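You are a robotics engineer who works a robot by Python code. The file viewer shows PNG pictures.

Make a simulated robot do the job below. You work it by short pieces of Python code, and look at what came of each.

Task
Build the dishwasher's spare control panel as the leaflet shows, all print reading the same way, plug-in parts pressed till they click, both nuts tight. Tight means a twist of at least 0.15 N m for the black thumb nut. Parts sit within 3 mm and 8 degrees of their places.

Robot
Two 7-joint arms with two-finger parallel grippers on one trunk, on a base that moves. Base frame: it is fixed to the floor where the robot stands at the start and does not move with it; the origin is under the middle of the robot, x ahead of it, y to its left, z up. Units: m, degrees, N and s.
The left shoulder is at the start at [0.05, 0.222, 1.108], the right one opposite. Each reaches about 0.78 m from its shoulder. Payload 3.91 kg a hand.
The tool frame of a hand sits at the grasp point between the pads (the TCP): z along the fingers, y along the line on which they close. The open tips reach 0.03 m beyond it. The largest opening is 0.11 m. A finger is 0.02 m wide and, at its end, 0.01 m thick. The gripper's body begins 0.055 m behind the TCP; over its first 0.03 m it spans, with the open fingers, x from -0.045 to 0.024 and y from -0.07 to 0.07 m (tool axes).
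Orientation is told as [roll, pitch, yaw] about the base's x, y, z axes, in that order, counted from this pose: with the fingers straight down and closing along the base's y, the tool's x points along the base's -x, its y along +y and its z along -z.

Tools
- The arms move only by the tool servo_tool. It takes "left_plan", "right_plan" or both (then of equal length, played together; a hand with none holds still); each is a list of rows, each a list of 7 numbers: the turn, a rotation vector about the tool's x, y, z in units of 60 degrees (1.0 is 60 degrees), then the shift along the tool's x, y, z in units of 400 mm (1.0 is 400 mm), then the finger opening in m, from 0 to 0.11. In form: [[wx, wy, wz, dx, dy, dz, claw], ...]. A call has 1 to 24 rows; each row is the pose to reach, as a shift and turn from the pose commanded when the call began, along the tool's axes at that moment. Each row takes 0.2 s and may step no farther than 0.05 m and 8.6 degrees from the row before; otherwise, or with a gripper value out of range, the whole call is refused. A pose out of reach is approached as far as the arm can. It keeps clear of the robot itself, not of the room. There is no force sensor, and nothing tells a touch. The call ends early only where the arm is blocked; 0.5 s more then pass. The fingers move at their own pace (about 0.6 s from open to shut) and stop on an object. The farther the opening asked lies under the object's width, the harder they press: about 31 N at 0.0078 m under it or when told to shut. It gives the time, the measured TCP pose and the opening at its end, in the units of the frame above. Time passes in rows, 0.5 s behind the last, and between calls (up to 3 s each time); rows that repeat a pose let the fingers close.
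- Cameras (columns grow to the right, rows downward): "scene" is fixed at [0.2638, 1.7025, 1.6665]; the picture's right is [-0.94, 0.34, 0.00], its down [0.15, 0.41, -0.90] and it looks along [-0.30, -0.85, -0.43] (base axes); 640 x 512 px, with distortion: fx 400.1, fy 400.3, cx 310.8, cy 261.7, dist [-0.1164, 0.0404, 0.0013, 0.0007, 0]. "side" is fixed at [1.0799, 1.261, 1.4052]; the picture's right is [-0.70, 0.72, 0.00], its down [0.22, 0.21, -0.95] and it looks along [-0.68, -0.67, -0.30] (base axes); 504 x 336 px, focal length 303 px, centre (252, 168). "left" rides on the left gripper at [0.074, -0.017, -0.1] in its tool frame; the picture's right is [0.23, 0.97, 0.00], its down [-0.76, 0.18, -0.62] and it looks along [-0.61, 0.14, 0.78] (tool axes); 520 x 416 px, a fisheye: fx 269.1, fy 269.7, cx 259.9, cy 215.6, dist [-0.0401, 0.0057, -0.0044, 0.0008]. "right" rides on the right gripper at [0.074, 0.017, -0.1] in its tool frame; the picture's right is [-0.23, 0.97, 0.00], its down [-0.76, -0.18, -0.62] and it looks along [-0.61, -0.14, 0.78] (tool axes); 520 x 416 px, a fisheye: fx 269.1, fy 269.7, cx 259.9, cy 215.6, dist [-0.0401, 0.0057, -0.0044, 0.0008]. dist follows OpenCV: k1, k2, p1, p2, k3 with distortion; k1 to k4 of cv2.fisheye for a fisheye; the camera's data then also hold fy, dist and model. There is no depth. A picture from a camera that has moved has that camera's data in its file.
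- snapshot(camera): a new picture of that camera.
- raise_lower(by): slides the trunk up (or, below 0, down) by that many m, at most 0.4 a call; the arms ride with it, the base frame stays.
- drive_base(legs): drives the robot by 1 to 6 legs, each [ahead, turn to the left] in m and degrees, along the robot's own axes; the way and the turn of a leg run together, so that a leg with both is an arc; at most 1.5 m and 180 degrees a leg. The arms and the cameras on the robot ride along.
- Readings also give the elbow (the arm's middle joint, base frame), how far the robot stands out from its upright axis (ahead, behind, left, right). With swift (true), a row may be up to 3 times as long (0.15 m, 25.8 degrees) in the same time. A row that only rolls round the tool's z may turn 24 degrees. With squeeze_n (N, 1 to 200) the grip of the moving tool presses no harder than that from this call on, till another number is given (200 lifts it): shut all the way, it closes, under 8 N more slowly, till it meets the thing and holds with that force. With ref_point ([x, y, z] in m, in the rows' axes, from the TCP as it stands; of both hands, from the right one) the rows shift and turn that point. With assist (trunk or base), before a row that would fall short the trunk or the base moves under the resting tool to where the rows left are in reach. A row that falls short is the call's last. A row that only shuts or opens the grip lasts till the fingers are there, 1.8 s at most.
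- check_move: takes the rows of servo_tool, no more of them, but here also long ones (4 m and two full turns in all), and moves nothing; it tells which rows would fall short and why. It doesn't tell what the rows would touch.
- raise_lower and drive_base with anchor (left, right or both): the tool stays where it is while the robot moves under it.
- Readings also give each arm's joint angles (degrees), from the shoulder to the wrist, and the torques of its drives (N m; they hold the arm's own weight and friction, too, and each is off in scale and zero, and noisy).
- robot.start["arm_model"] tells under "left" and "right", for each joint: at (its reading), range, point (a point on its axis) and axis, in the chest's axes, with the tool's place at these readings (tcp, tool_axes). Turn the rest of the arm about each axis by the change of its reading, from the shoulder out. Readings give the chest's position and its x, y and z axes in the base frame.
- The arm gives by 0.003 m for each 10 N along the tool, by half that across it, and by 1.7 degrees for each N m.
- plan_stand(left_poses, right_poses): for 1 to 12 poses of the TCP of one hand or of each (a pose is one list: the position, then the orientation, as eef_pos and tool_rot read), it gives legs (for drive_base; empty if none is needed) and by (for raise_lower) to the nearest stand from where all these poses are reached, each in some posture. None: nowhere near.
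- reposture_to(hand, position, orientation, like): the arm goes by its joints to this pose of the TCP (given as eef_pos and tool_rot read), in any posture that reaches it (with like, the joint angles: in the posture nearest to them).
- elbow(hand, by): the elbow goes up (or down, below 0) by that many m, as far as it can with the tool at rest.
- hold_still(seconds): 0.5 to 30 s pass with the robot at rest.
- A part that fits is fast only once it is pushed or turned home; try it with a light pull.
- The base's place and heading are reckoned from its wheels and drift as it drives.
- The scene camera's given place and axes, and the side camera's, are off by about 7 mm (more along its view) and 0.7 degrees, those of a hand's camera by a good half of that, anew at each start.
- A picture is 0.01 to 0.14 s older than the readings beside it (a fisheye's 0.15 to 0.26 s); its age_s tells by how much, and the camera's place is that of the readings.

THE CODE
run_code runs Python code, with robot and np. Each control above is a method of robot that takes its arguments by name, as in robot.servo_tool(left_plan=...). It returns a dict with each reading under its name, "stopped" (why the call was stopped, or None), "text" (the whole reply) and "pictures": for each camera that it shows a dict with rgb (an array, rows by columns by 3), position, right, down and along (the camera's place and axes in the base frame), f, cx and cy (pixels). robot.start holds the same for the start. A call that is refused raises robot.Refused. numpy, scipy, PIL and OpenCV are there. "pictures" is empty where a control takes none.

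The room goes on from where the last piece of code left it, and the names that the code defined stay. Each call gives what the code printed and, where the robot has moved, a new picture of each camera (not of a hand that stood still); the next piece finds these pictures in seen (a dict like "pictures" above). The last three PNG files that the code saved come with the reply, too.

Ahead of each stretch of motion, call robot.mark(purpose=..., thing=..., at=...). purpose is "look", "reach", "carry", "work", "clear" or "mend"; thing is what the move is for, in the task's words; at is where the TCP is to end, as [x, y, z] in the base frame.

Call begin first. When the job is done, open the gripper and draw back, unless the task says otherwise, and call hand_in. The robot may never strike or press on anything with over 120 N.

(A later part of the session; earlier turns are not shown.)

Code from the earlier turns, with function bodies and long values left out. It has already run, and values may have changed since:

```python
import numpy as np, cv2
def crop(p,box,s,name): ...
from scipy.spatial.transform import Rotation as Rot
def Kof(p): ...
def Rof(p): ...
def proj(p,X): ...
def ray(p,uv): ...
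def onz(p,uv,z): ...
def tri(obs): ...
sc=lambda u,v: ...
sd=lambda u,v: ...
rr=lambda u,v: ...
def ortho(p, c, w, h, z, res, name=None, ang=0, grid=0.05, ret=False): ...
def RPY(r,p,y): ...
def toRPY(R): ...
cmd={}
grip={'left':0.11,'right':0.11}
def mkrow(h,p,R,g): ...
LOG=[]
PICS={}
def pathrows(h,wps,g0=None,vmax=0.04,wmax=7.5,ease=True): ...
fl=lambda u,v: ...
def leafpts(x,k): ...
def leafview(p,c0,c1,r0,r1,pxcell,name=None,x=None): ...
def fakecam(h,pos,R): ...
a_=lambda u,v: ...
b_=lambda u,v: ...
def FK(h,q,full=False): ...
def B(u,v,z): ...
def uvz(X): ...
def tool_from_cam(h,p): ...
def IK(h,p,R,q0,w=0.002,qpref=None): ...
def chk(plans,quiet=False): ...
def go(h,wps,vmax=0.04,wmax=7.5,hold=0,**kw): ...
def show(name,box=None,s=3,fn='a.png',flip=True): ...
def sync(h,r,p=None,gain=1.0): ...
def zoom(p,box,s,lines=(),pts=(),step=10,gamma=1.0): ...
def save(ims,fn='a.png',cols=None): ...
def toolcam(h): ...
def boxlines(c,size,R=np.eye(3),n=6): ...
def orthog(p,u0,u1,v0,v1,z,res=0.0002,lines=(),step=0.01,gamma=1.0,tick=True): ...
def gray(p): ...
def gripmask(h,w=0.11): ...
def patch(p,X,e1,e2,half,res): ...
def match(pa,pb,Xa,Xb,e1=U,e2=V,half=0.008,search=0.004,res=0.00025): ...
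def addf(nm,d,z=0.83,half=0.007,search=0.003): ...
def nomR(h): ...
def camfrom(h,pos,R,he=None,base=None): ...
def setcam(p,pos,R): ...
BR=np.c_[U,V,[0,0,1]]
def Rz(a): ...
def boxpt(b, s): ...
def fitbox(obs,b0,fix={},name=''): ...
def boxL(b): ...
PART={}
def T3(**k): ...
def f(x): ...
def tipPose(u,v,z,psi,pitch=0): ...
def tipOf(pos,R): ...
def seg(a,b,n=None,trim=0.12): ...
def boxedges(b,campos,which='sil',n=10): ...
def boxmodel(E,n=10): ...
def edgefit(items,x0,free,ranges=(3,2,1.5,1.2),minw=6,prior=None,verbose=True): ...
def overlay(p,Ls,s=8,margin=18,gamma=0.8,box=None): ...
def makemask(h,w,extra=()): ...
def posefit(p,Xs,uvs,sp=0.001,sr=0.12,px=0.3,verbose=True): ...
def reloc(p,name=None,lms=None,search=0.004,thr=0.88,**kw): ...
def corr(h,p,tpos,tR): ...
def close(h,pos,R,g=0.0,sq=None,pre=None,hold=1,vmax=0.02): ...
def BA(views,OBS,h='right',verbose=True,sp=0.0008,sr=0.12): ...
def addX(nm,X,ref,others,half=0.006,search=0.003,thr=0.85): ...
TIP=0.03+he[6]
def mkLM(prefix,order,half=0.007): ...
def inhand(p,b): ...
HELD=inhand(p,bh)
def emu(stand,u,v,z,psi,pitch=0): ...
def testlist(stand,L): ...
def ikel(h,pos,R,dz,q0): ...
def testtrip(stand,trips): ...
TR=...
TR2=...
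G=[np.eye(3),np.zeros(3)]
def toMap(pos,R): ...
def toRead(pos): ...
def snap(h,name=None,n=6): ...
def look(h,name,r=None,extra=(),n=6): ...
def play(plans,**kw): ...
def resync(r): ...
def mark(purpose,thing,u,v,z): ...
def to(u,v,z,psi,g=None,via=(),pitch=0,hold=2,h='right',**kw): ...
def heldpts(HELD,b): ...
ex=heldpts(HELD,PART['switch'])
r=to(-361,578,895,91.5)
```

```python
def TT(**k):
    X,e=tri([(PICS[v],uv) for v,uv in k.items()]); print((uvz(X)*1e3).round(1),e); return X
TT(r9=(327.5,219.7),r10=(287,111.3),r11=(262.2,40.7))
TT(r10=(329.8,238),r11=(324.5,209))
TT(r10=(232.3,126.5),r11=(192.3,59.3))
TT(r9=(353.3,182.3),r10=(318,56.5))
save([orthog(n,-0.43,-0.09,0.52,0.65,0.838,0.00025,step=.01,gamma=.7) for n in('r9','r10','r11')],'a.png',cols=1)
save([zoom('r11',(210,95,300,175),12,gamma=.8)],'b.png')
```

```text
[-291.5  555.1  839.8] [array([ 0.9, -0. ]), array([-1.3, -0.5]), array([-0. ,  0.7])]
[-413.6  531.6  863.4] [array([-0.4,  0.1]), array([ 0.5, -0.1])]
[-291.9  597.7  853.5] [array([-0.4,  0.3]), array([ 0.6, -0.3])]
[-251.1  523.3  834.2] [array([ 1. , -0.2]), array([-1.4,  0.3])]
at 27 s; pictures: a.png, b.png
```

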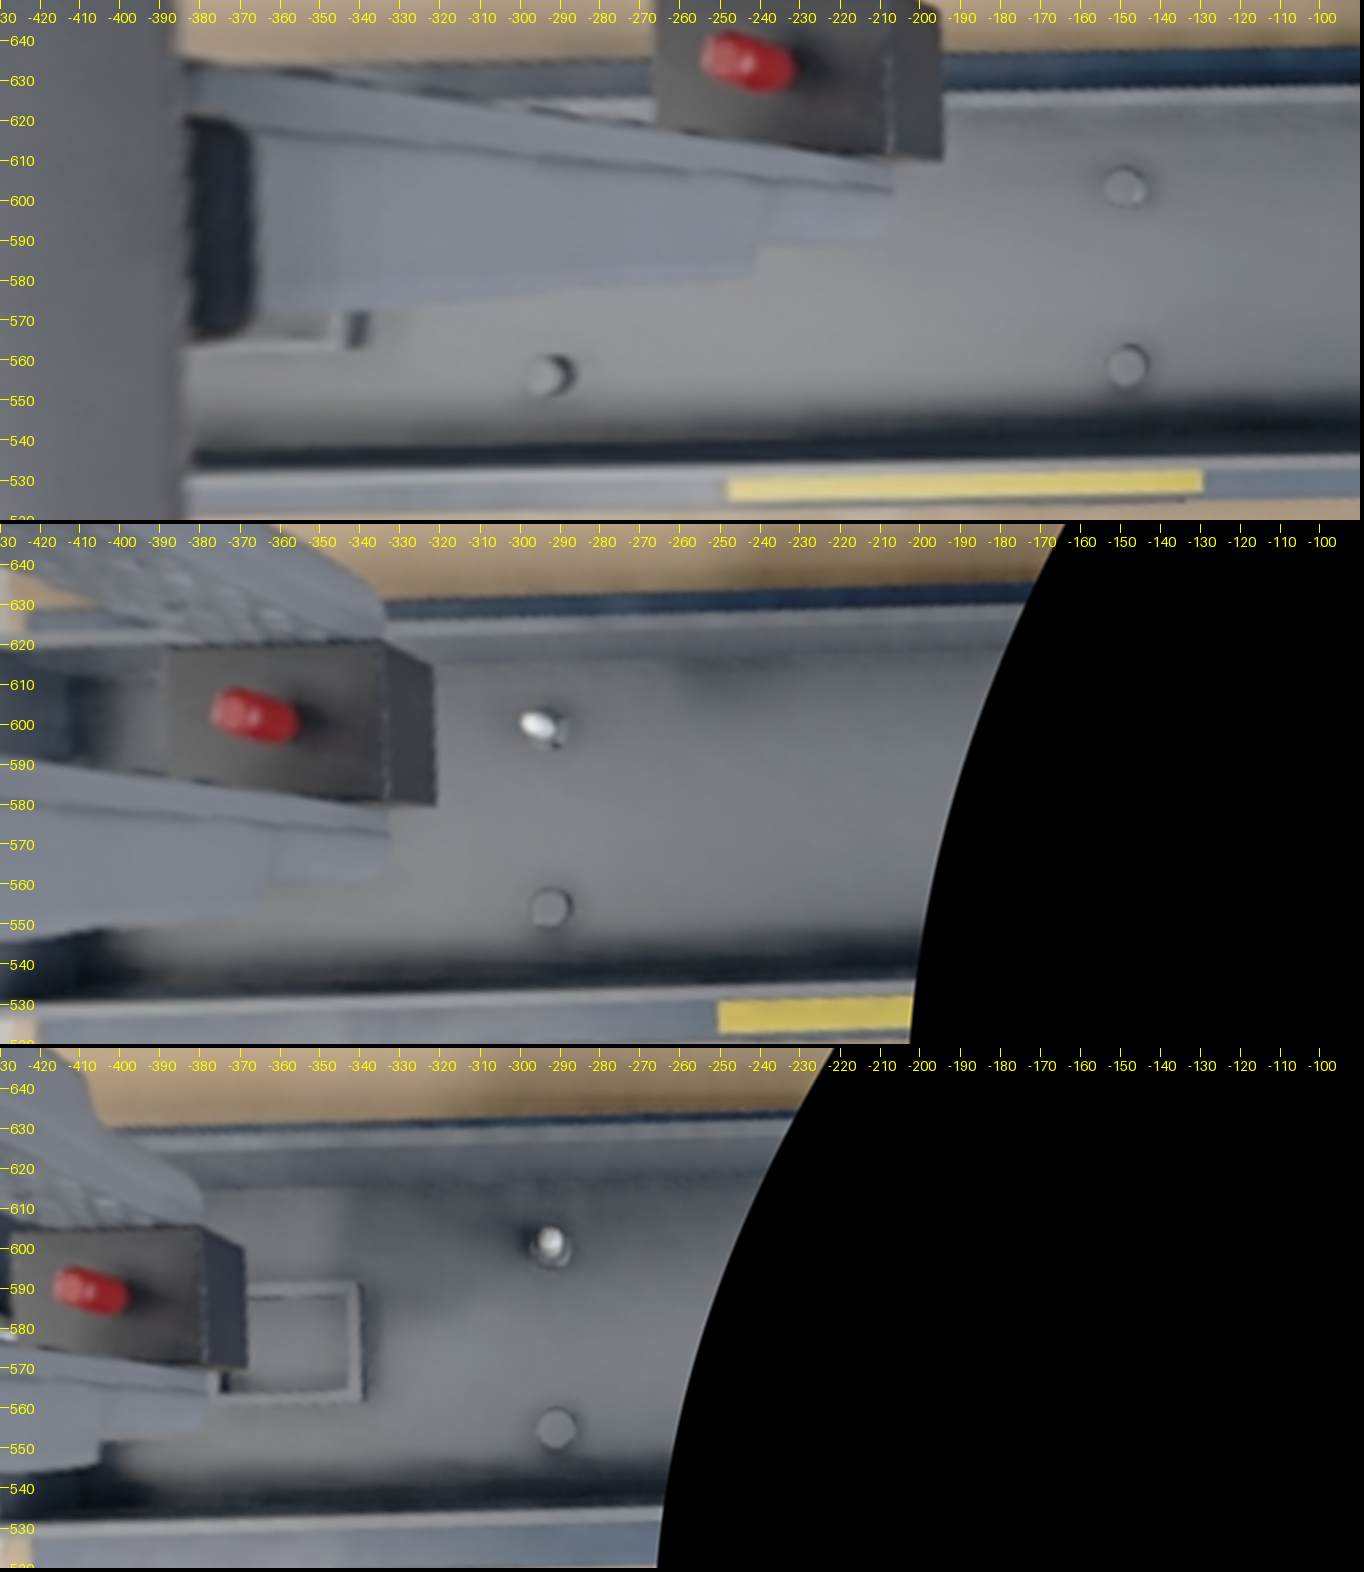

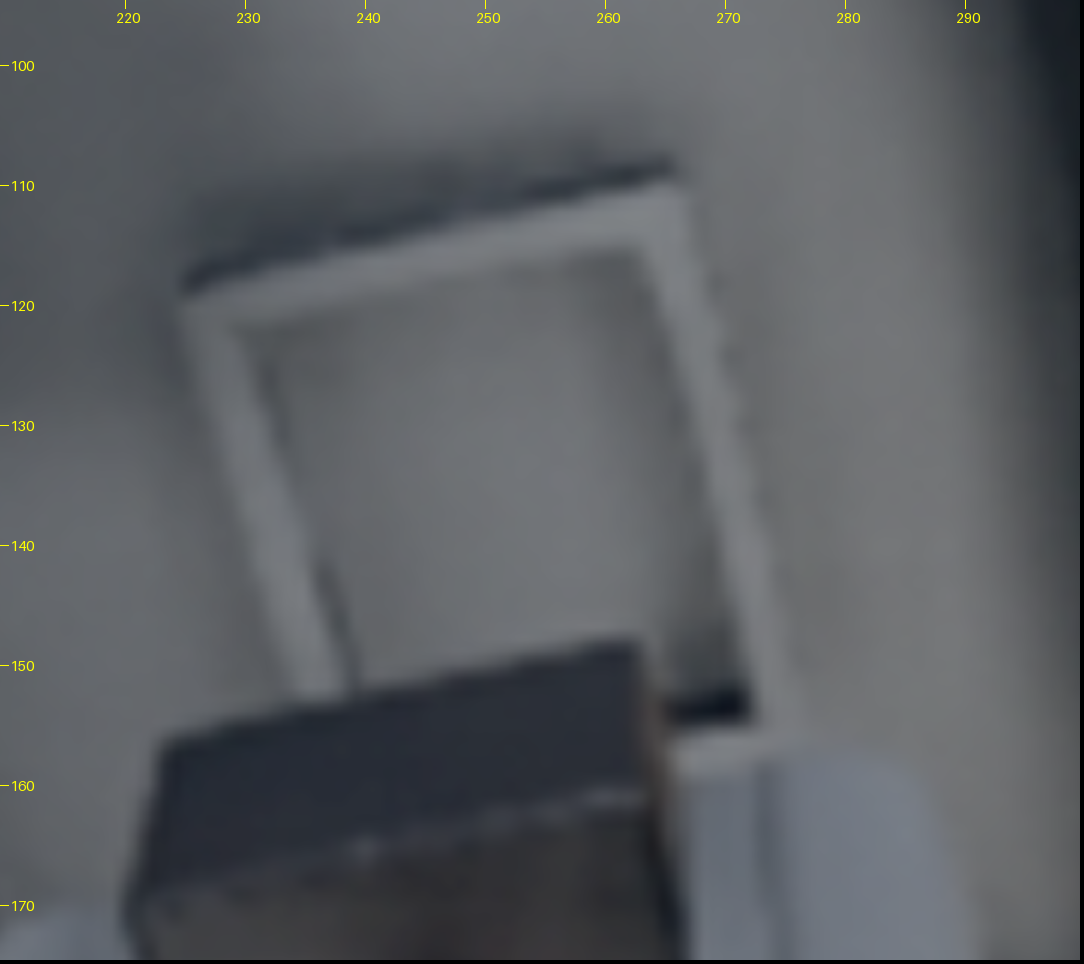

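```python
p=PICS['r11']
pk=fitbox([('r11',(1,1,1),(228.8,122)),('r11',(1,-1,1),(262.6,115)),('r11',(-1,-1,1),(272.6,155.2))],[-358,576,837,1.5,32,24,5],fix={2:837,6:5},name='pocket')
def rect(b,z,grow=0,sides='RLFN',n=10,pol=None):
    bb=np.array(b,float).copy(); bb[4]+=2*grow; bb[5]+=2*grow; bb[2]=z; out=[]
    C={'R':((1,-1,0),(1,1,0)),'F':((1,1,0),(-1,1,0)),'L':((-1,1,0),(-1,-1,0)),'N':((-1,-1,0),(1,-1,0))}
    for s_ in sides:
        L=seg(boxpt(bb,C[s_][0])[0],boxpt(bb,C[s_][1])[0],n); out.append(L if pol is None else (L,pol))
    return out
m=lambda x:rect(x,842,0)+rect(x,842,x[7],'RFN')
x=edgefit([(p,m)],np.r_[pk,3],[0,1,3,4,5,7],ranges=(1.5,1.2,1),minw=2); pk=x[:7]
save([overlay(p,m(x),s=10,margin=12)],'b.png')
def toolfor(HELD,u,v,z,psi):
    """tool pose that puts the held part's origin at (u,v,z) with heading psi, level"""
    R=BR@Rz(psi)@HELD[1].T; return B(u/1e3,v/1e3,z/1e3)-R@HELD[0],R
def heldbox(p,HELD,b):
    pos,R=p['pose']; o=uvz(pos+R@HELD[0])*1e3; M=BR.T@R@HELD[1]; return np.r_[o,np.degrees(np.arctan2(M[1,0],M[0,0])),b[4:7]]
HELD=(HELD[0]*[1,0.3,1],HELD[1])
pos,R=corr('right',p,*toolfor(HELD,pk[0],pk[1],849,pk[3]))
r=go('right',[(pos,R,0.0)],vmax=0.02,hold=2)
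p=look('right','r12',extra=ex); hb=heldbox(p,HELD,PART['switch']); print('held',hb)
save([overlay(p,m(x)+boxL(hb),s=8,margin=25)],'a.png')
```

```text
pocket u,v,z0,psi,L,W,H [-358.1  576.1  837.     1.6   32.    23.8    5. ] top 842.0 sd [0.2 0.2 0.  0.6 0.4 0.4 0. ] maxres 0.4
fit [-357.62  575.73  837.      1.48   31.71   24.07    5.      2.78] n 53 / 70 rms 0.17
right t 28.9 err uvz [-0.4 -0.7 -0.8] w 0.0211 q [81.9, 18.2, -84.4, 64.9, 82.2, -89.4, 6.0] tq [15.78, -0.65, 4.78, 0.07, 0.05, -0.04, -0.02]
r12 read tip [-360.32  576.57  851.93] [ 0.5  -0.12 91.36] cmd tip [-359.75  577.76  852.77] w 0.0211
held [-359.7984  576.6421  846.4746    1.4145   28.8535   21.1971   15.9766]
at 29 s; pictures: scene, right, side, b.png, a.png
```

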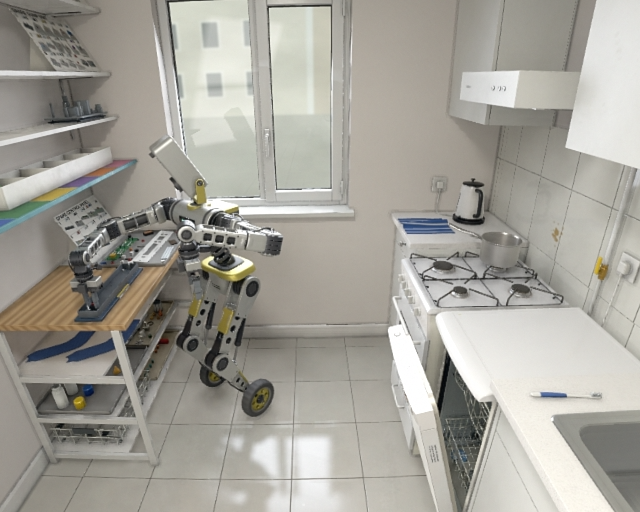

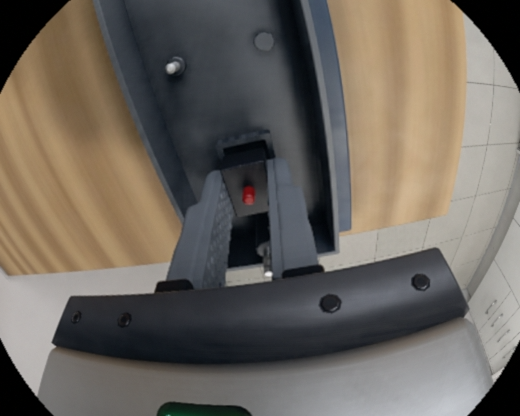

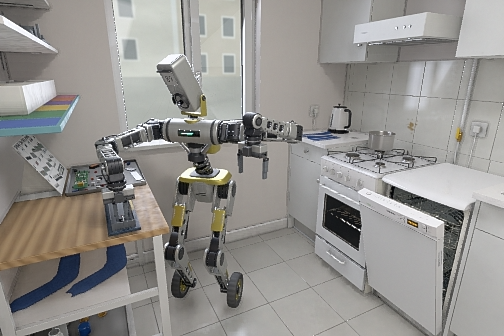

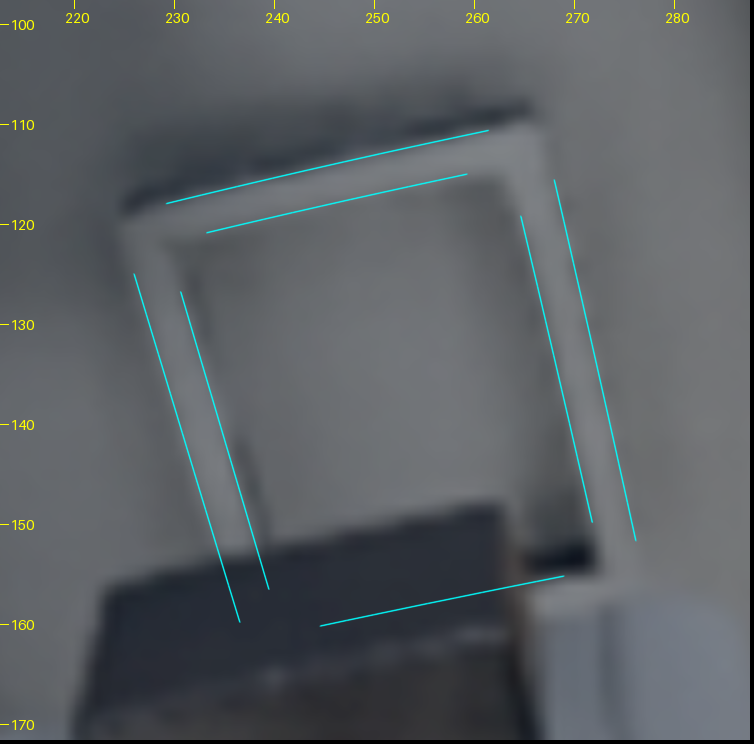

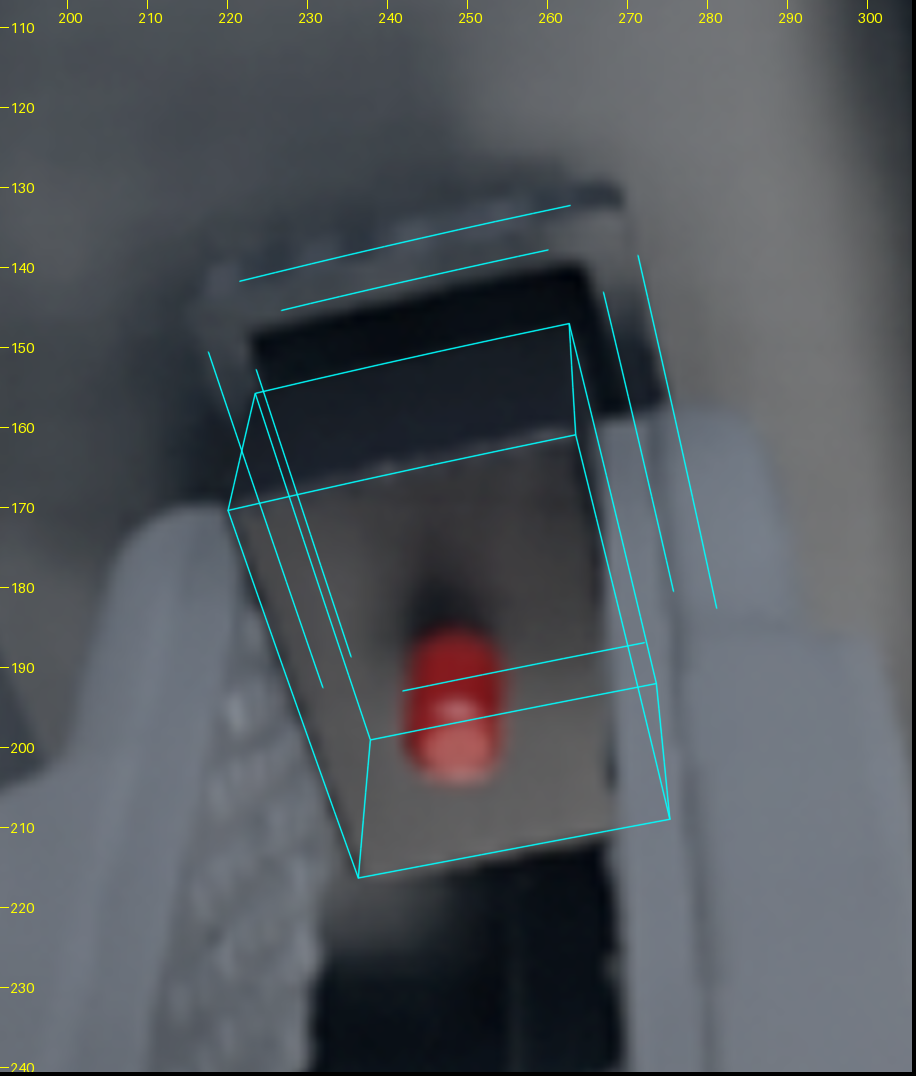

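```python
def circ(u,v,z,rad,a0=0,a1=360,n=24):
    a=np.radians(np.linspace(a0,a1,n,endpoint=(a1-a0)<360)); return np.array([B((u+rad*np.cos(t))/1e3,(v+rad*np.sin(t))/1e3,z/1e3) for t in a])
def edgeloc(p,lines,sp=0.8,sr=0.12,ranges=(3,2,1.5,1.2),minw=2,px=0.6):
    """refine the pose of picture p on fixed world lines"""
    pos,R=p['read']; q=dict(p); c=camfrom(p['hand'],pos,R)
    for k in('position','right','down','along'): q[k]=c[k]
    cur=p['pose']; x0=np.r_[(cur[0]-pos)*1e3,np.degrees(Rot.from_matrix(cur[1]@R.T).as_rotvec())]
    def m(x):
        Q=Rot.from_rotvec(np.radians(x[3:])).as_matrix(); out=[]
        for L in lines:
            po=L[1] if isinstance(L,tuple) else None; A=L[0] if isinstance(L,tuple) else L
            A=(A-pos-x[:3]/1e3)@Q+pos; out.append(A if po is None else (A,po))
        return out
    x=edgefit([(q,m)],x0,range(6),ranges=ranges,minw=minw,prior={k:(0,(sp if k<3 else sr)*0.3/px) for k in range(6)})
    setcam(p,pos+x[:3]/1e3,Rot.from_rotvec(np.radians(x[3:])).as_matrix()@R); print('  tip',tipOf(*p['pose']).round(2),(toRPY(p['pose'][1])+[0,0,20]).round(2))
xb=edgefit([(PICS['r11'],lambda x:[circ(x[0],x[1],840,x[2])])],[-291,555,4.8],range(3),minw=1)
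def part(L,a,b): n=len(L); return L[int(a*n):int(np.ceil(b*n))]
Rr,Ff,Ll,Nn=rect(pk,842,0,n=20)
lines=[Rr,part(Ff,0,.15),part(Nn,.72,1),circ(xb[0],xb[1],840,xb[2])]
edgeloc(p,lines); hb=heldbox(p,HELD,PART['switch']); print('held',hb,'pocket',pk)
save([overlay(p,lines+boxL(hb),s=5,margin=25)],'a.png')
```

```text
fit [-291.07  554.8     4.44] n 24 / 24 rms 0.18
fit [-0.34 -0.16 -1.86  0.   -0.    0.  ] n 49 / 53 rms 0.21
  tip [-360.05  576.31  850.08] [ 0.5  -0.12 91.36]
held [-359.5307  576.3778  844.6184    1.4152   28.8535   21.1971   15.9766] pocket [-357.6201  575.7264  837.        1.48     31.7085   24.0746    5.    ]
at 29 s; pictures: a.png
```

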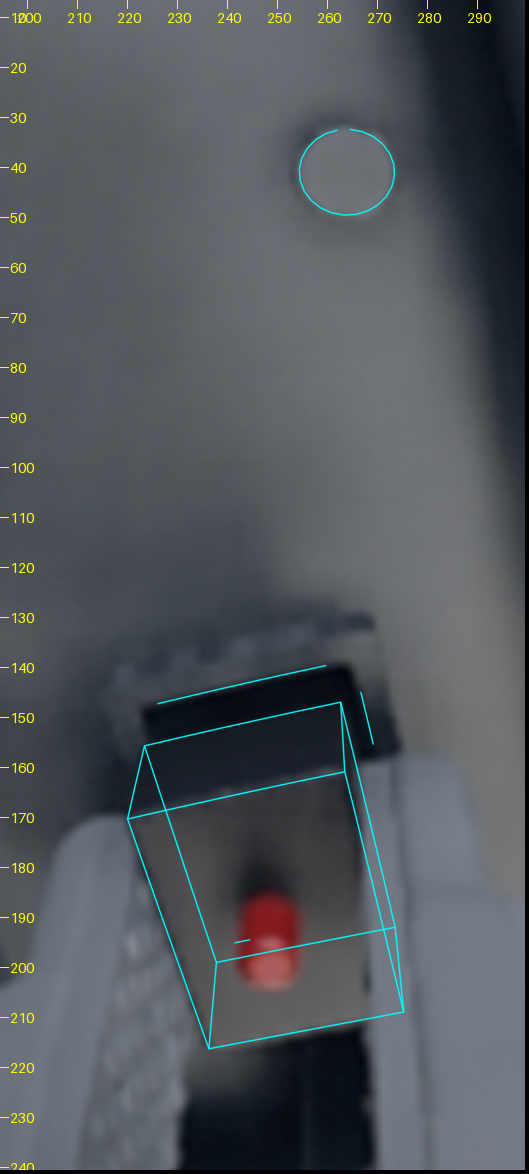

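```python
def rel(du,dv,dz,dpsi=0,h='right',base=None):
    p0,R0_=base or cmd[h]; tip=p0+R0_@[0,0,TIP]; R=Rz(dpsi)@R0_
    return tip+B(du/1e3,dv/1e3,dz/1e3)-R@[0,0,TIP],R
def steps(L,g=None,h='right',hold=2,**kw):
    """L: list of (du,dv,dz[,dpsi]) from the present aim, one row each"""
    g=grip[h] if g is None else g
    rows=[(*rel(*s_,h=h),g) for s_ in L]; rows+=[rows[-1]]*hold
    if not chk({h:rows}): raise RuntimeError('reach')
    return play({h:rows},**kw)
def jac(h,q):
    pp,RR,pts,axs=FK(h,q,True); return np.array([np.r_[np.cross(a,pp-c),a] for a,c in zip(axs,pts)]).T
def force(r,r0,h='right'):
    J=jac(h,r[h+'_joint angles']); dt=np.array(r[h+'_joint torques'])-np.array(r0[h+'_joint torques'])
    Wt=np.array([1,1,1,1,3,3,3.]); F=np.linalg.lstsq(J[:3].T*Wt[:,None],dt*Wt,rcond=None)[0]
    return (BR.T@G[0]@np.array(r['chest axes']).T@F).round(1)
r0_=r
r=steps([(1.6,-.6,0),(1.6,-.6,-3),(1.6,-.6,-6),(1.6,-.6,-9),(1.6,-.6,-10)]); print('F',force(r,r0_))
p=look('right','r13',extra=ex); lines=[Rr,circ(xb[0],xb[1],840,xb[2])]
edgeloc(p,lines); hb=heldbox(p,HELD,PART['switch']); print('held',hb,'pocket',pk)
save([overlay(p,lines+boxL(hb),s=5,margin=25),zoom(p,(200,115,300,230),9,gamma=.5)],'a.png')
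```

```text
right t 30.4 err uvz [-0.6 -1.7  7.6] w 0.0211 q [81.6, 18.7, -84.3, 65.8, 81.7, -89.0, 6.4] tq [9.29, -0.39, 1.4, -0.38, 0.11, 0.2, -0.02]
F [ -1.1  -0.1 -13.3]
r13 read tip [-358.92  575.09  850.54] [ 0.15 -0.5  91.45] cmd tip [-358.15  577.16  842.77] w 0.0211
fit [ 0.65 -0.34 -1.52 -0.   -0.01  0.  ] n 31 / 44 rms 0.17
  tip [-358.82  575.82  849.02] [ 0.14 -0.5  91.45]
held [-358.3417  575.9248  843.5535    1.5089   28.8535   21.1971   15.9766] pocket [-357.6201  575.7264  837.        1.48     31.7085   24.0746    5.    ]
at 30 s; pictures: scene, side, a.png
```

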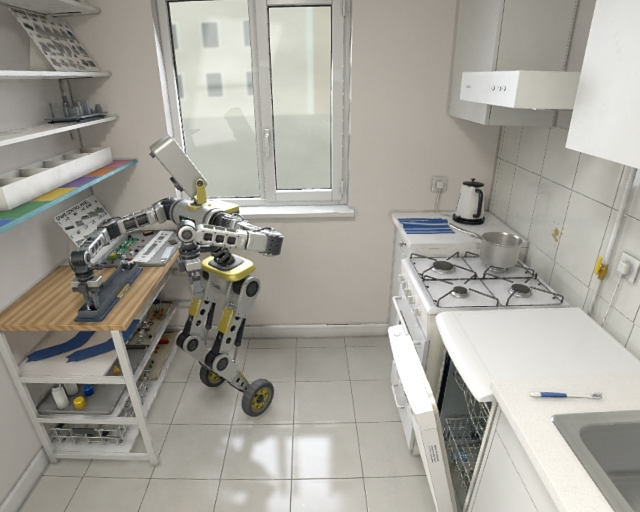

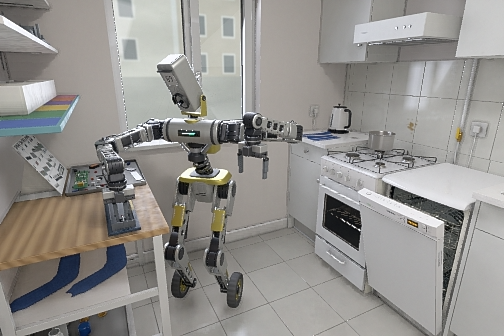

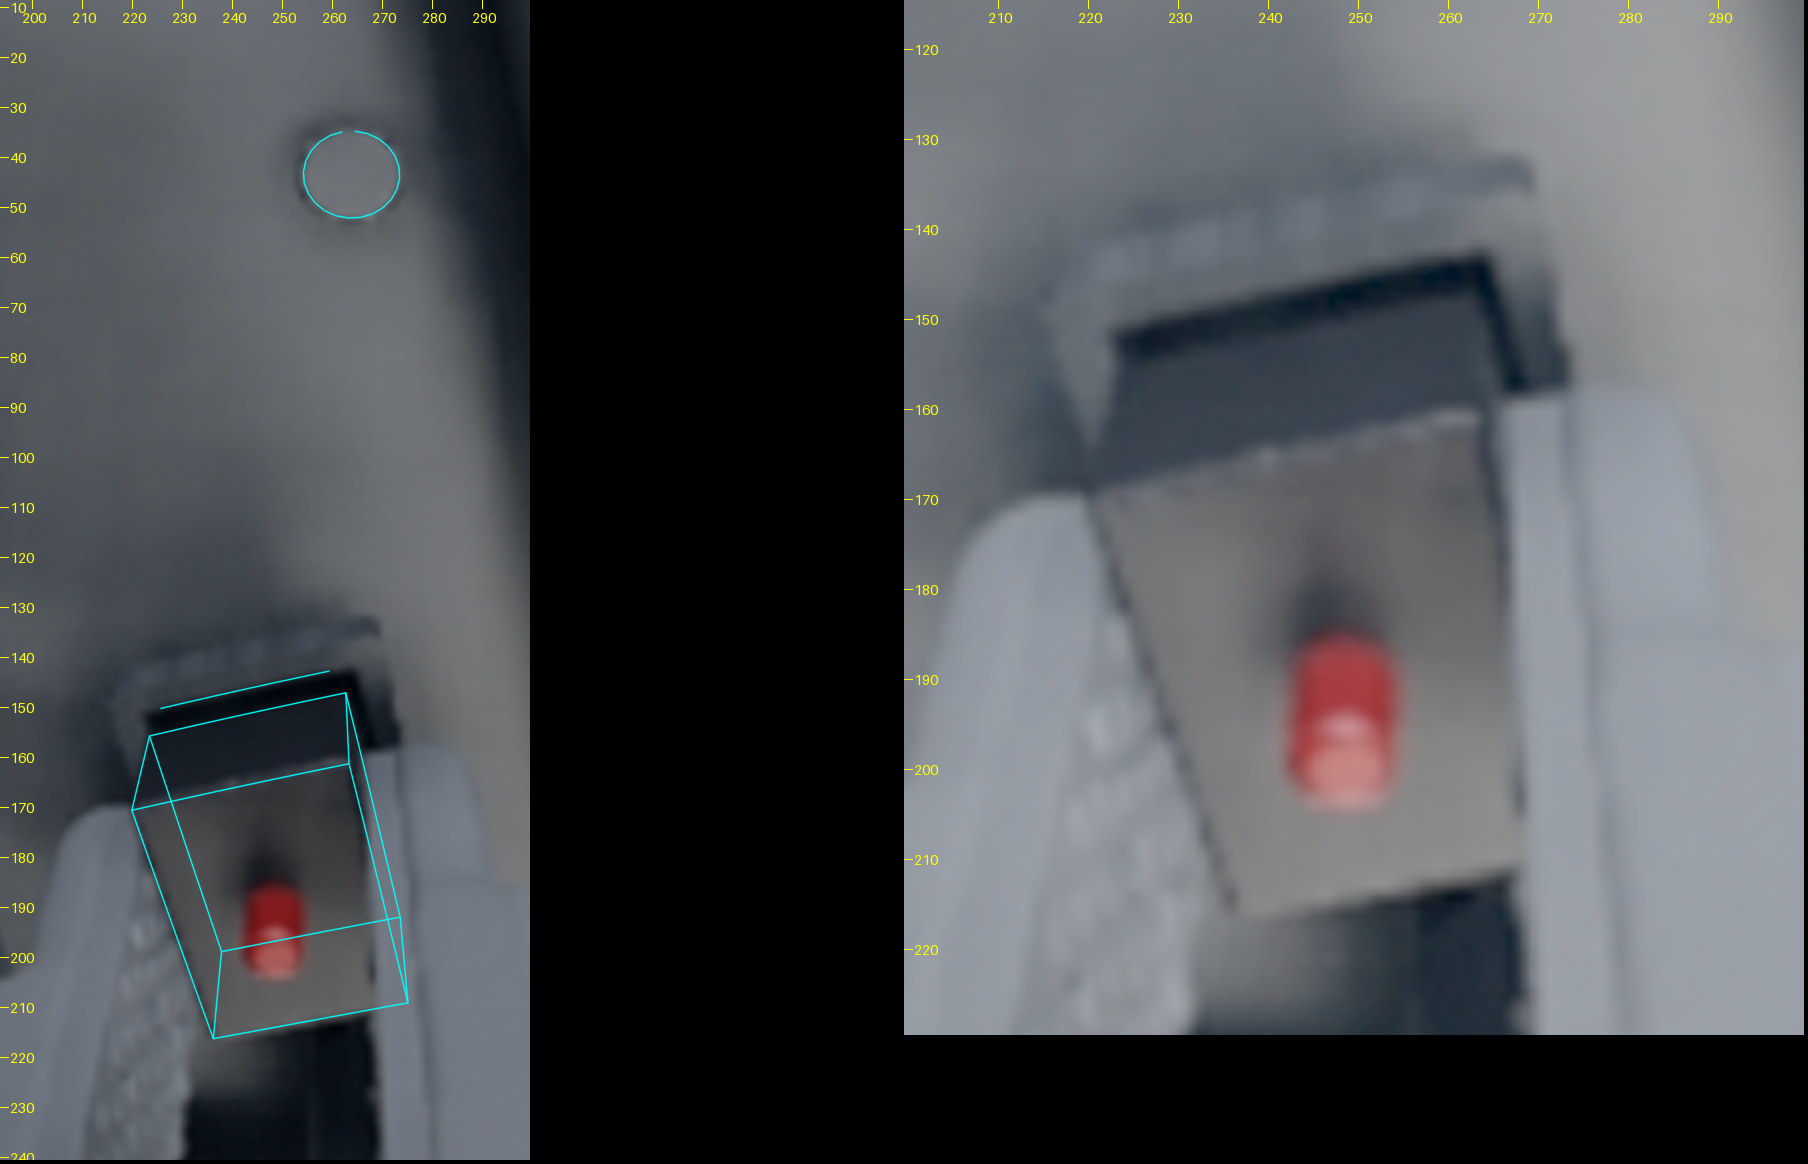

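```python
r=steps([(0,0,5),(0,0,10),(1.3,-.7,10),(1.3,-.7,7),(1.3,-.7,4),(1.3,-.7,1.5)]); print('F',force(r,r0_))
p=look('right','r14',extra=ex)
edgeloc(p,lines); hb=heldbox(p,HELD,PART['switch']); print('held',hb,'pocket',pk)
save([overlay(p,lines+boxL(hb),s=5,margin=25),zoom(p,(200,115,300,230),9,gamma=.5)],'a.png')
```

```text
right t 32.1 err uvz [-0.2  0.4  6.3] w 0.0211 q [81.4, 19.0, -84.0, 66.3, 81.6, -89.4, 6.5] tq [11.45, -0.26, 2.32, -0.18, -0.1, 0.35, 0.02]
F [-1.9  0.7 -9.7]
r14 read tip [-357.03  576.4   850.06] [ 0.16 -0.32 91.45] cmd tip [-356.85  576.46  844.27] w 0.0211
fit [-0.32 -0.42 -0.3   0.   -0.   -0.  ] n 24 / 44 rms 0.29
  tip [-356.52  576.24  849.76] [ 0.16 -0.32 91.45]
held [-356.0236  576.3481  844.3014    1.5108   28.8535   21.1971   15.9766] pocket [-357.6201  575.7264  837.        1.48     31.7085   24.0746    5.    ]
at 32 s; pictures: scene, side, a.png
```

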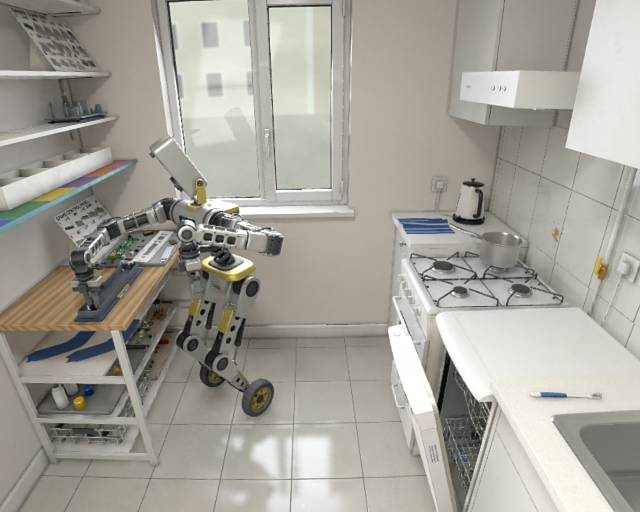

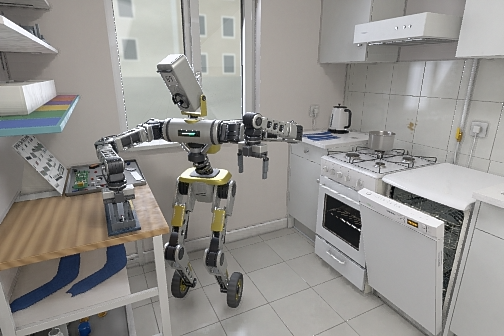

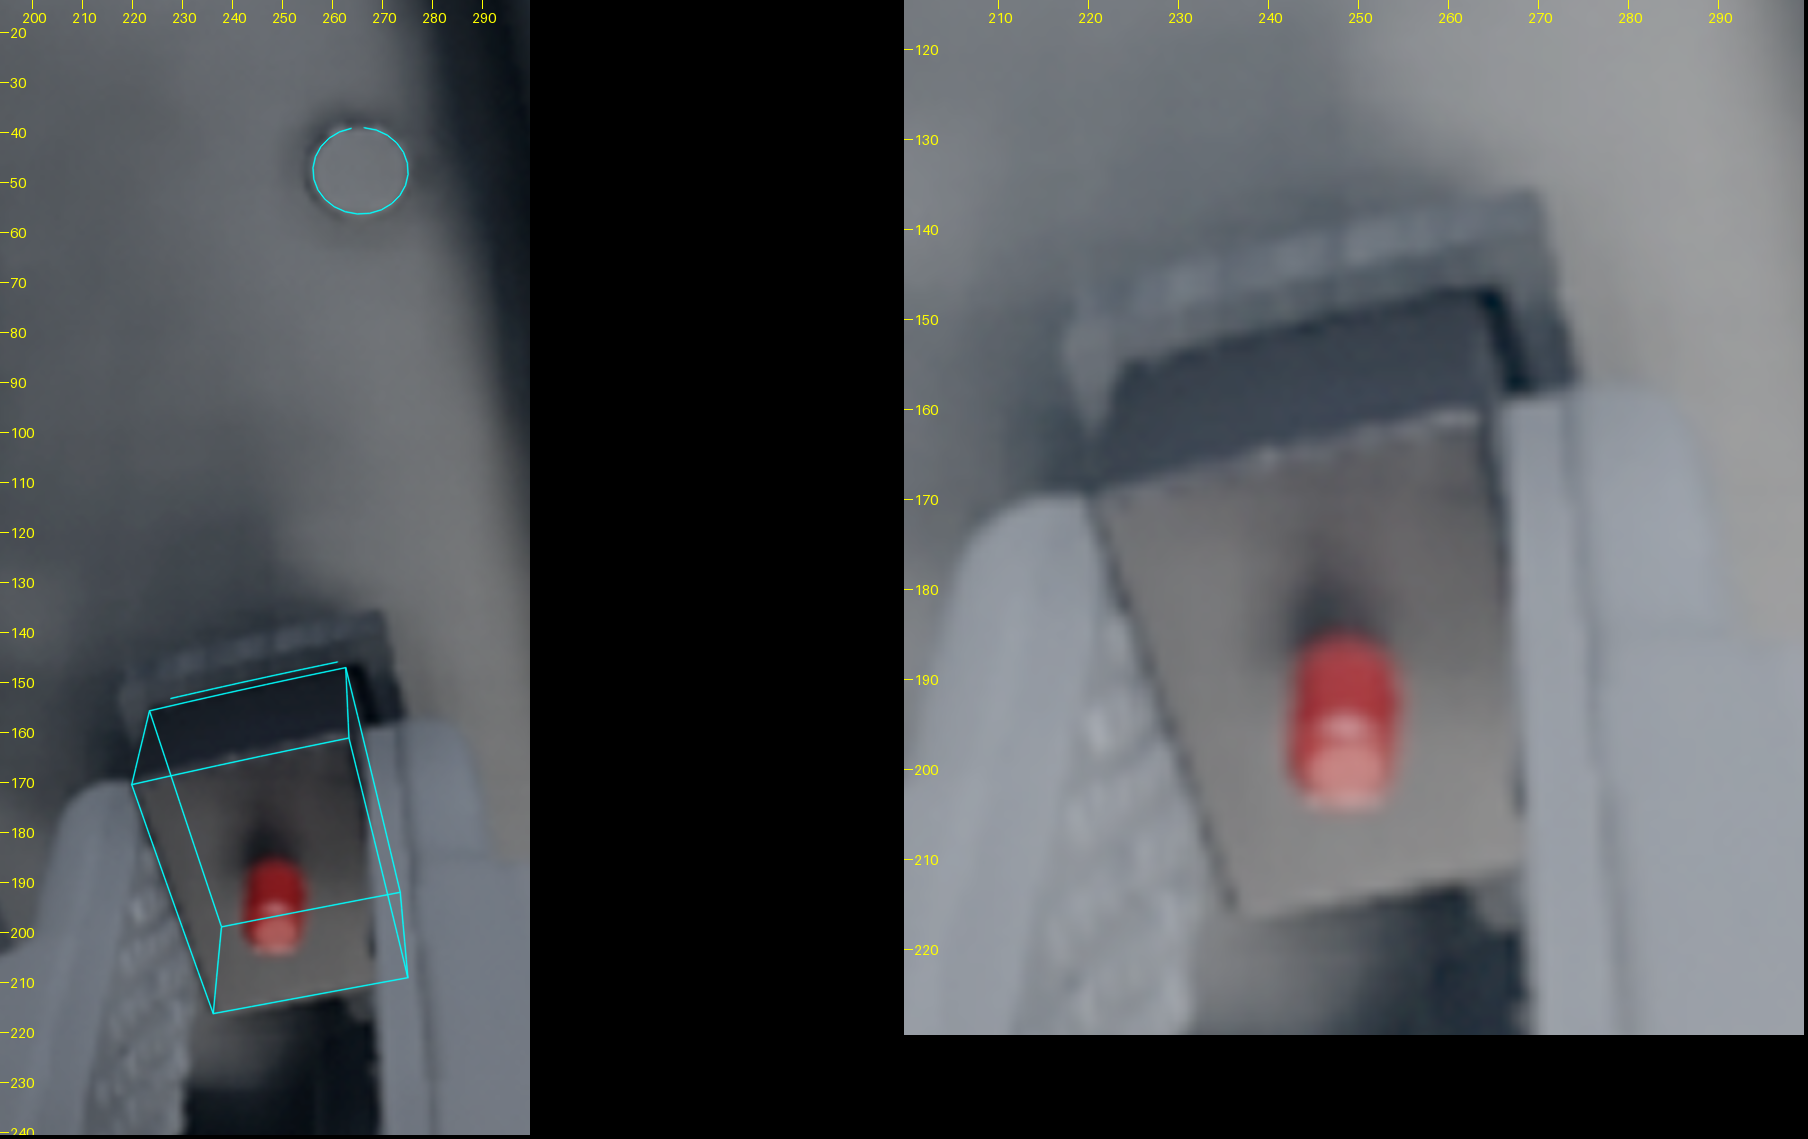

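```python
r=steps([(-.5,-.6,1),(-1,-1.2,1),(-1.5,-1.8,1)]); print('F',force(r,r0_))
p=look('right','r15',extra=ex)
edgeloc(p,lines); hb=heldbox(p,HELD,PART['switch']); print('held',hb,'pocket',pk)
save([overlay(p,lines+boxL(hb),s=5,margin=25),zoom(p,(200,115,300,230),9,gamma=.5)],'a.png')
```

```text
right t 33.2 err uvz [-0.1 -0.4  5.6] w 0.0211 q [81.5, 18.7, -84.0, 66.0, 81.4, -89.5, 6.7] tq [11.91, -1.78, 2.93, 0.35, 0.39, 0.69, -0.06]
F [-3.3 -1.8 -8.6]
r15 read tip [-357.8   574.79  850.21] [ 0.06 -0.17 91.27] cmd tip [-358.35  574.66  845.27] w 0.0211
fit [ 0.81 -0.67 -0.19 -0.   -0.01  0.01] n 24 / 44 rms 0.21
  tip [-357.45  575.78  850.02] [ 0.05 -0.18 91.28]
held [-356.9389  575.8913  844.5608    1.3404   28.8535   21.1971   15.9766] pocket [-357.6201  575.7264  837.        1.48     31.7085   24.0746    5.    ]
at 33 s; pictures: scene, side, a.png
```

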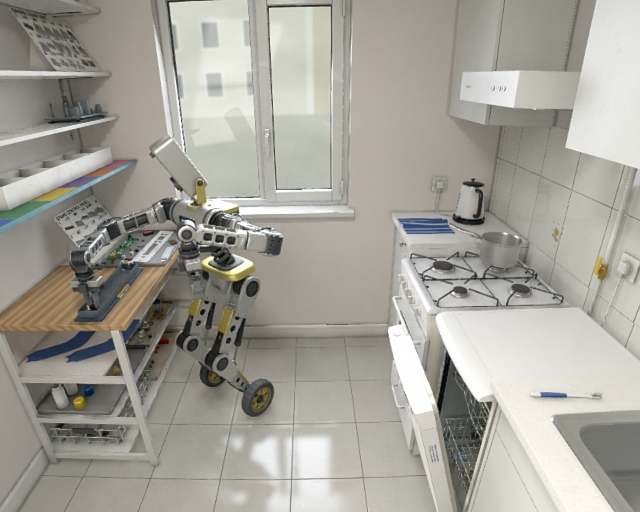

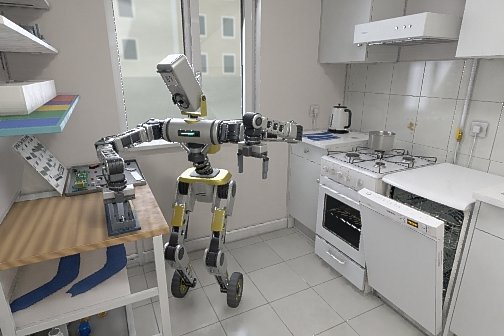

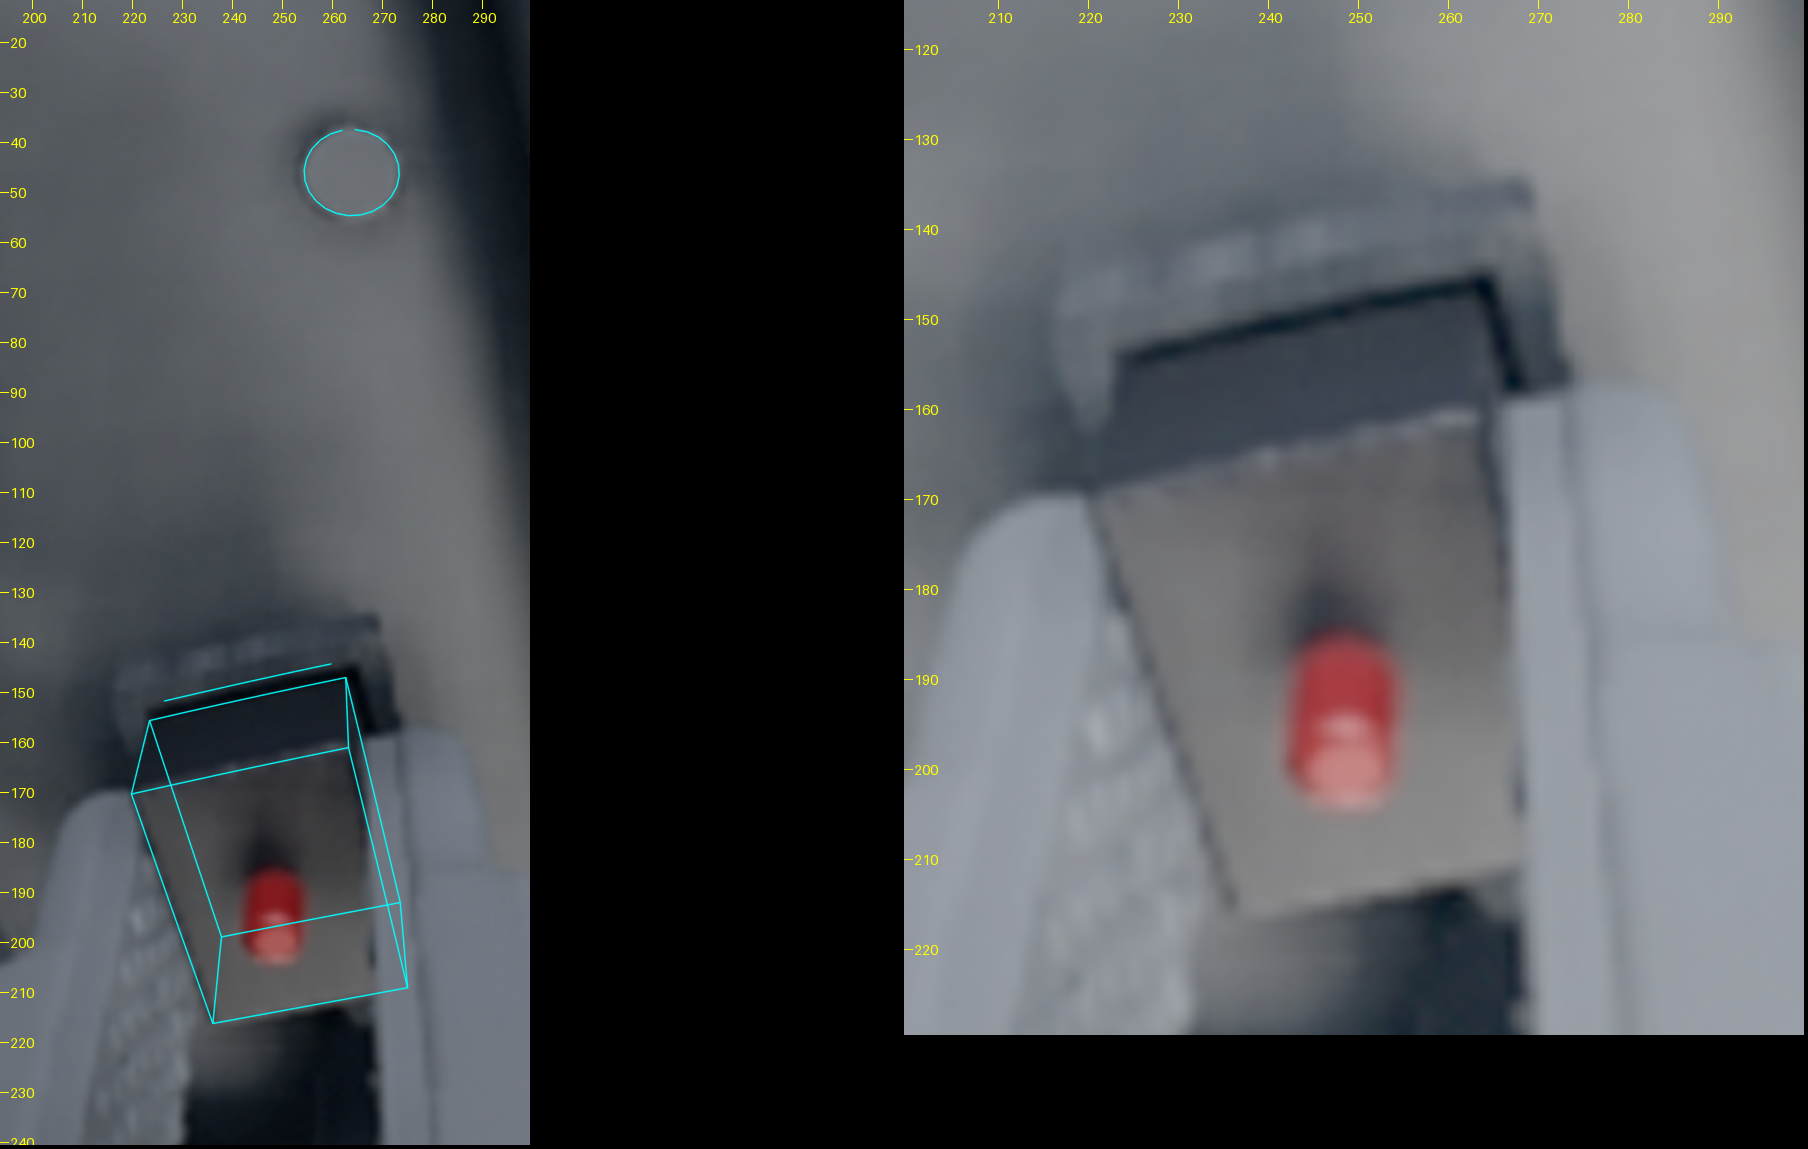

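```python
r=steps([(.2,-.7,0.5),(.4,-1.4,0.5)]); print('F',force(r,r0_))
p=look('right','r16',extra=ex)
edgeloc(p,lines); hb=heldbox(p,HELD,PART['switch']); print('held',hb,'pocket',pk)
save([zoom(p,(200,115,300,230),9,gamma=.5)],'a.png')
```

```text
right t 34.1 err uvz [-0.5  0.6  1. ] w 0.0211 q [81.2, 18.7, -84.1, 66.3, 81.3, -89.2, 6.8] tq [15.11, -1.82, 4.73, 1.21, 0.56, 0.2, 0.07]
F [-0.6 -2.7 -0.8]
r16 read tip [-358.7   573.67  846.9 ] [ 0.17 -0.03 91.47] cmd tip [-357.95  573.26  845.77] w 0.0211
fit [ 0.09 -1.59 -0.1  -0.   -0.    0.01] n 24 / 44 rms 0.27
  tip [-357.24  574.31  846.81] [ 0.17 -0.03 91.48]
held [-356.7116  574.4135  841.3494    1.5354   28.8535   21.1971   15.9766] pocket [-357.6201  575.7264  837.        1.48     31.7085   24.0746    5.    ]
at 34 s; pictures: scene, right, side, a.png
```

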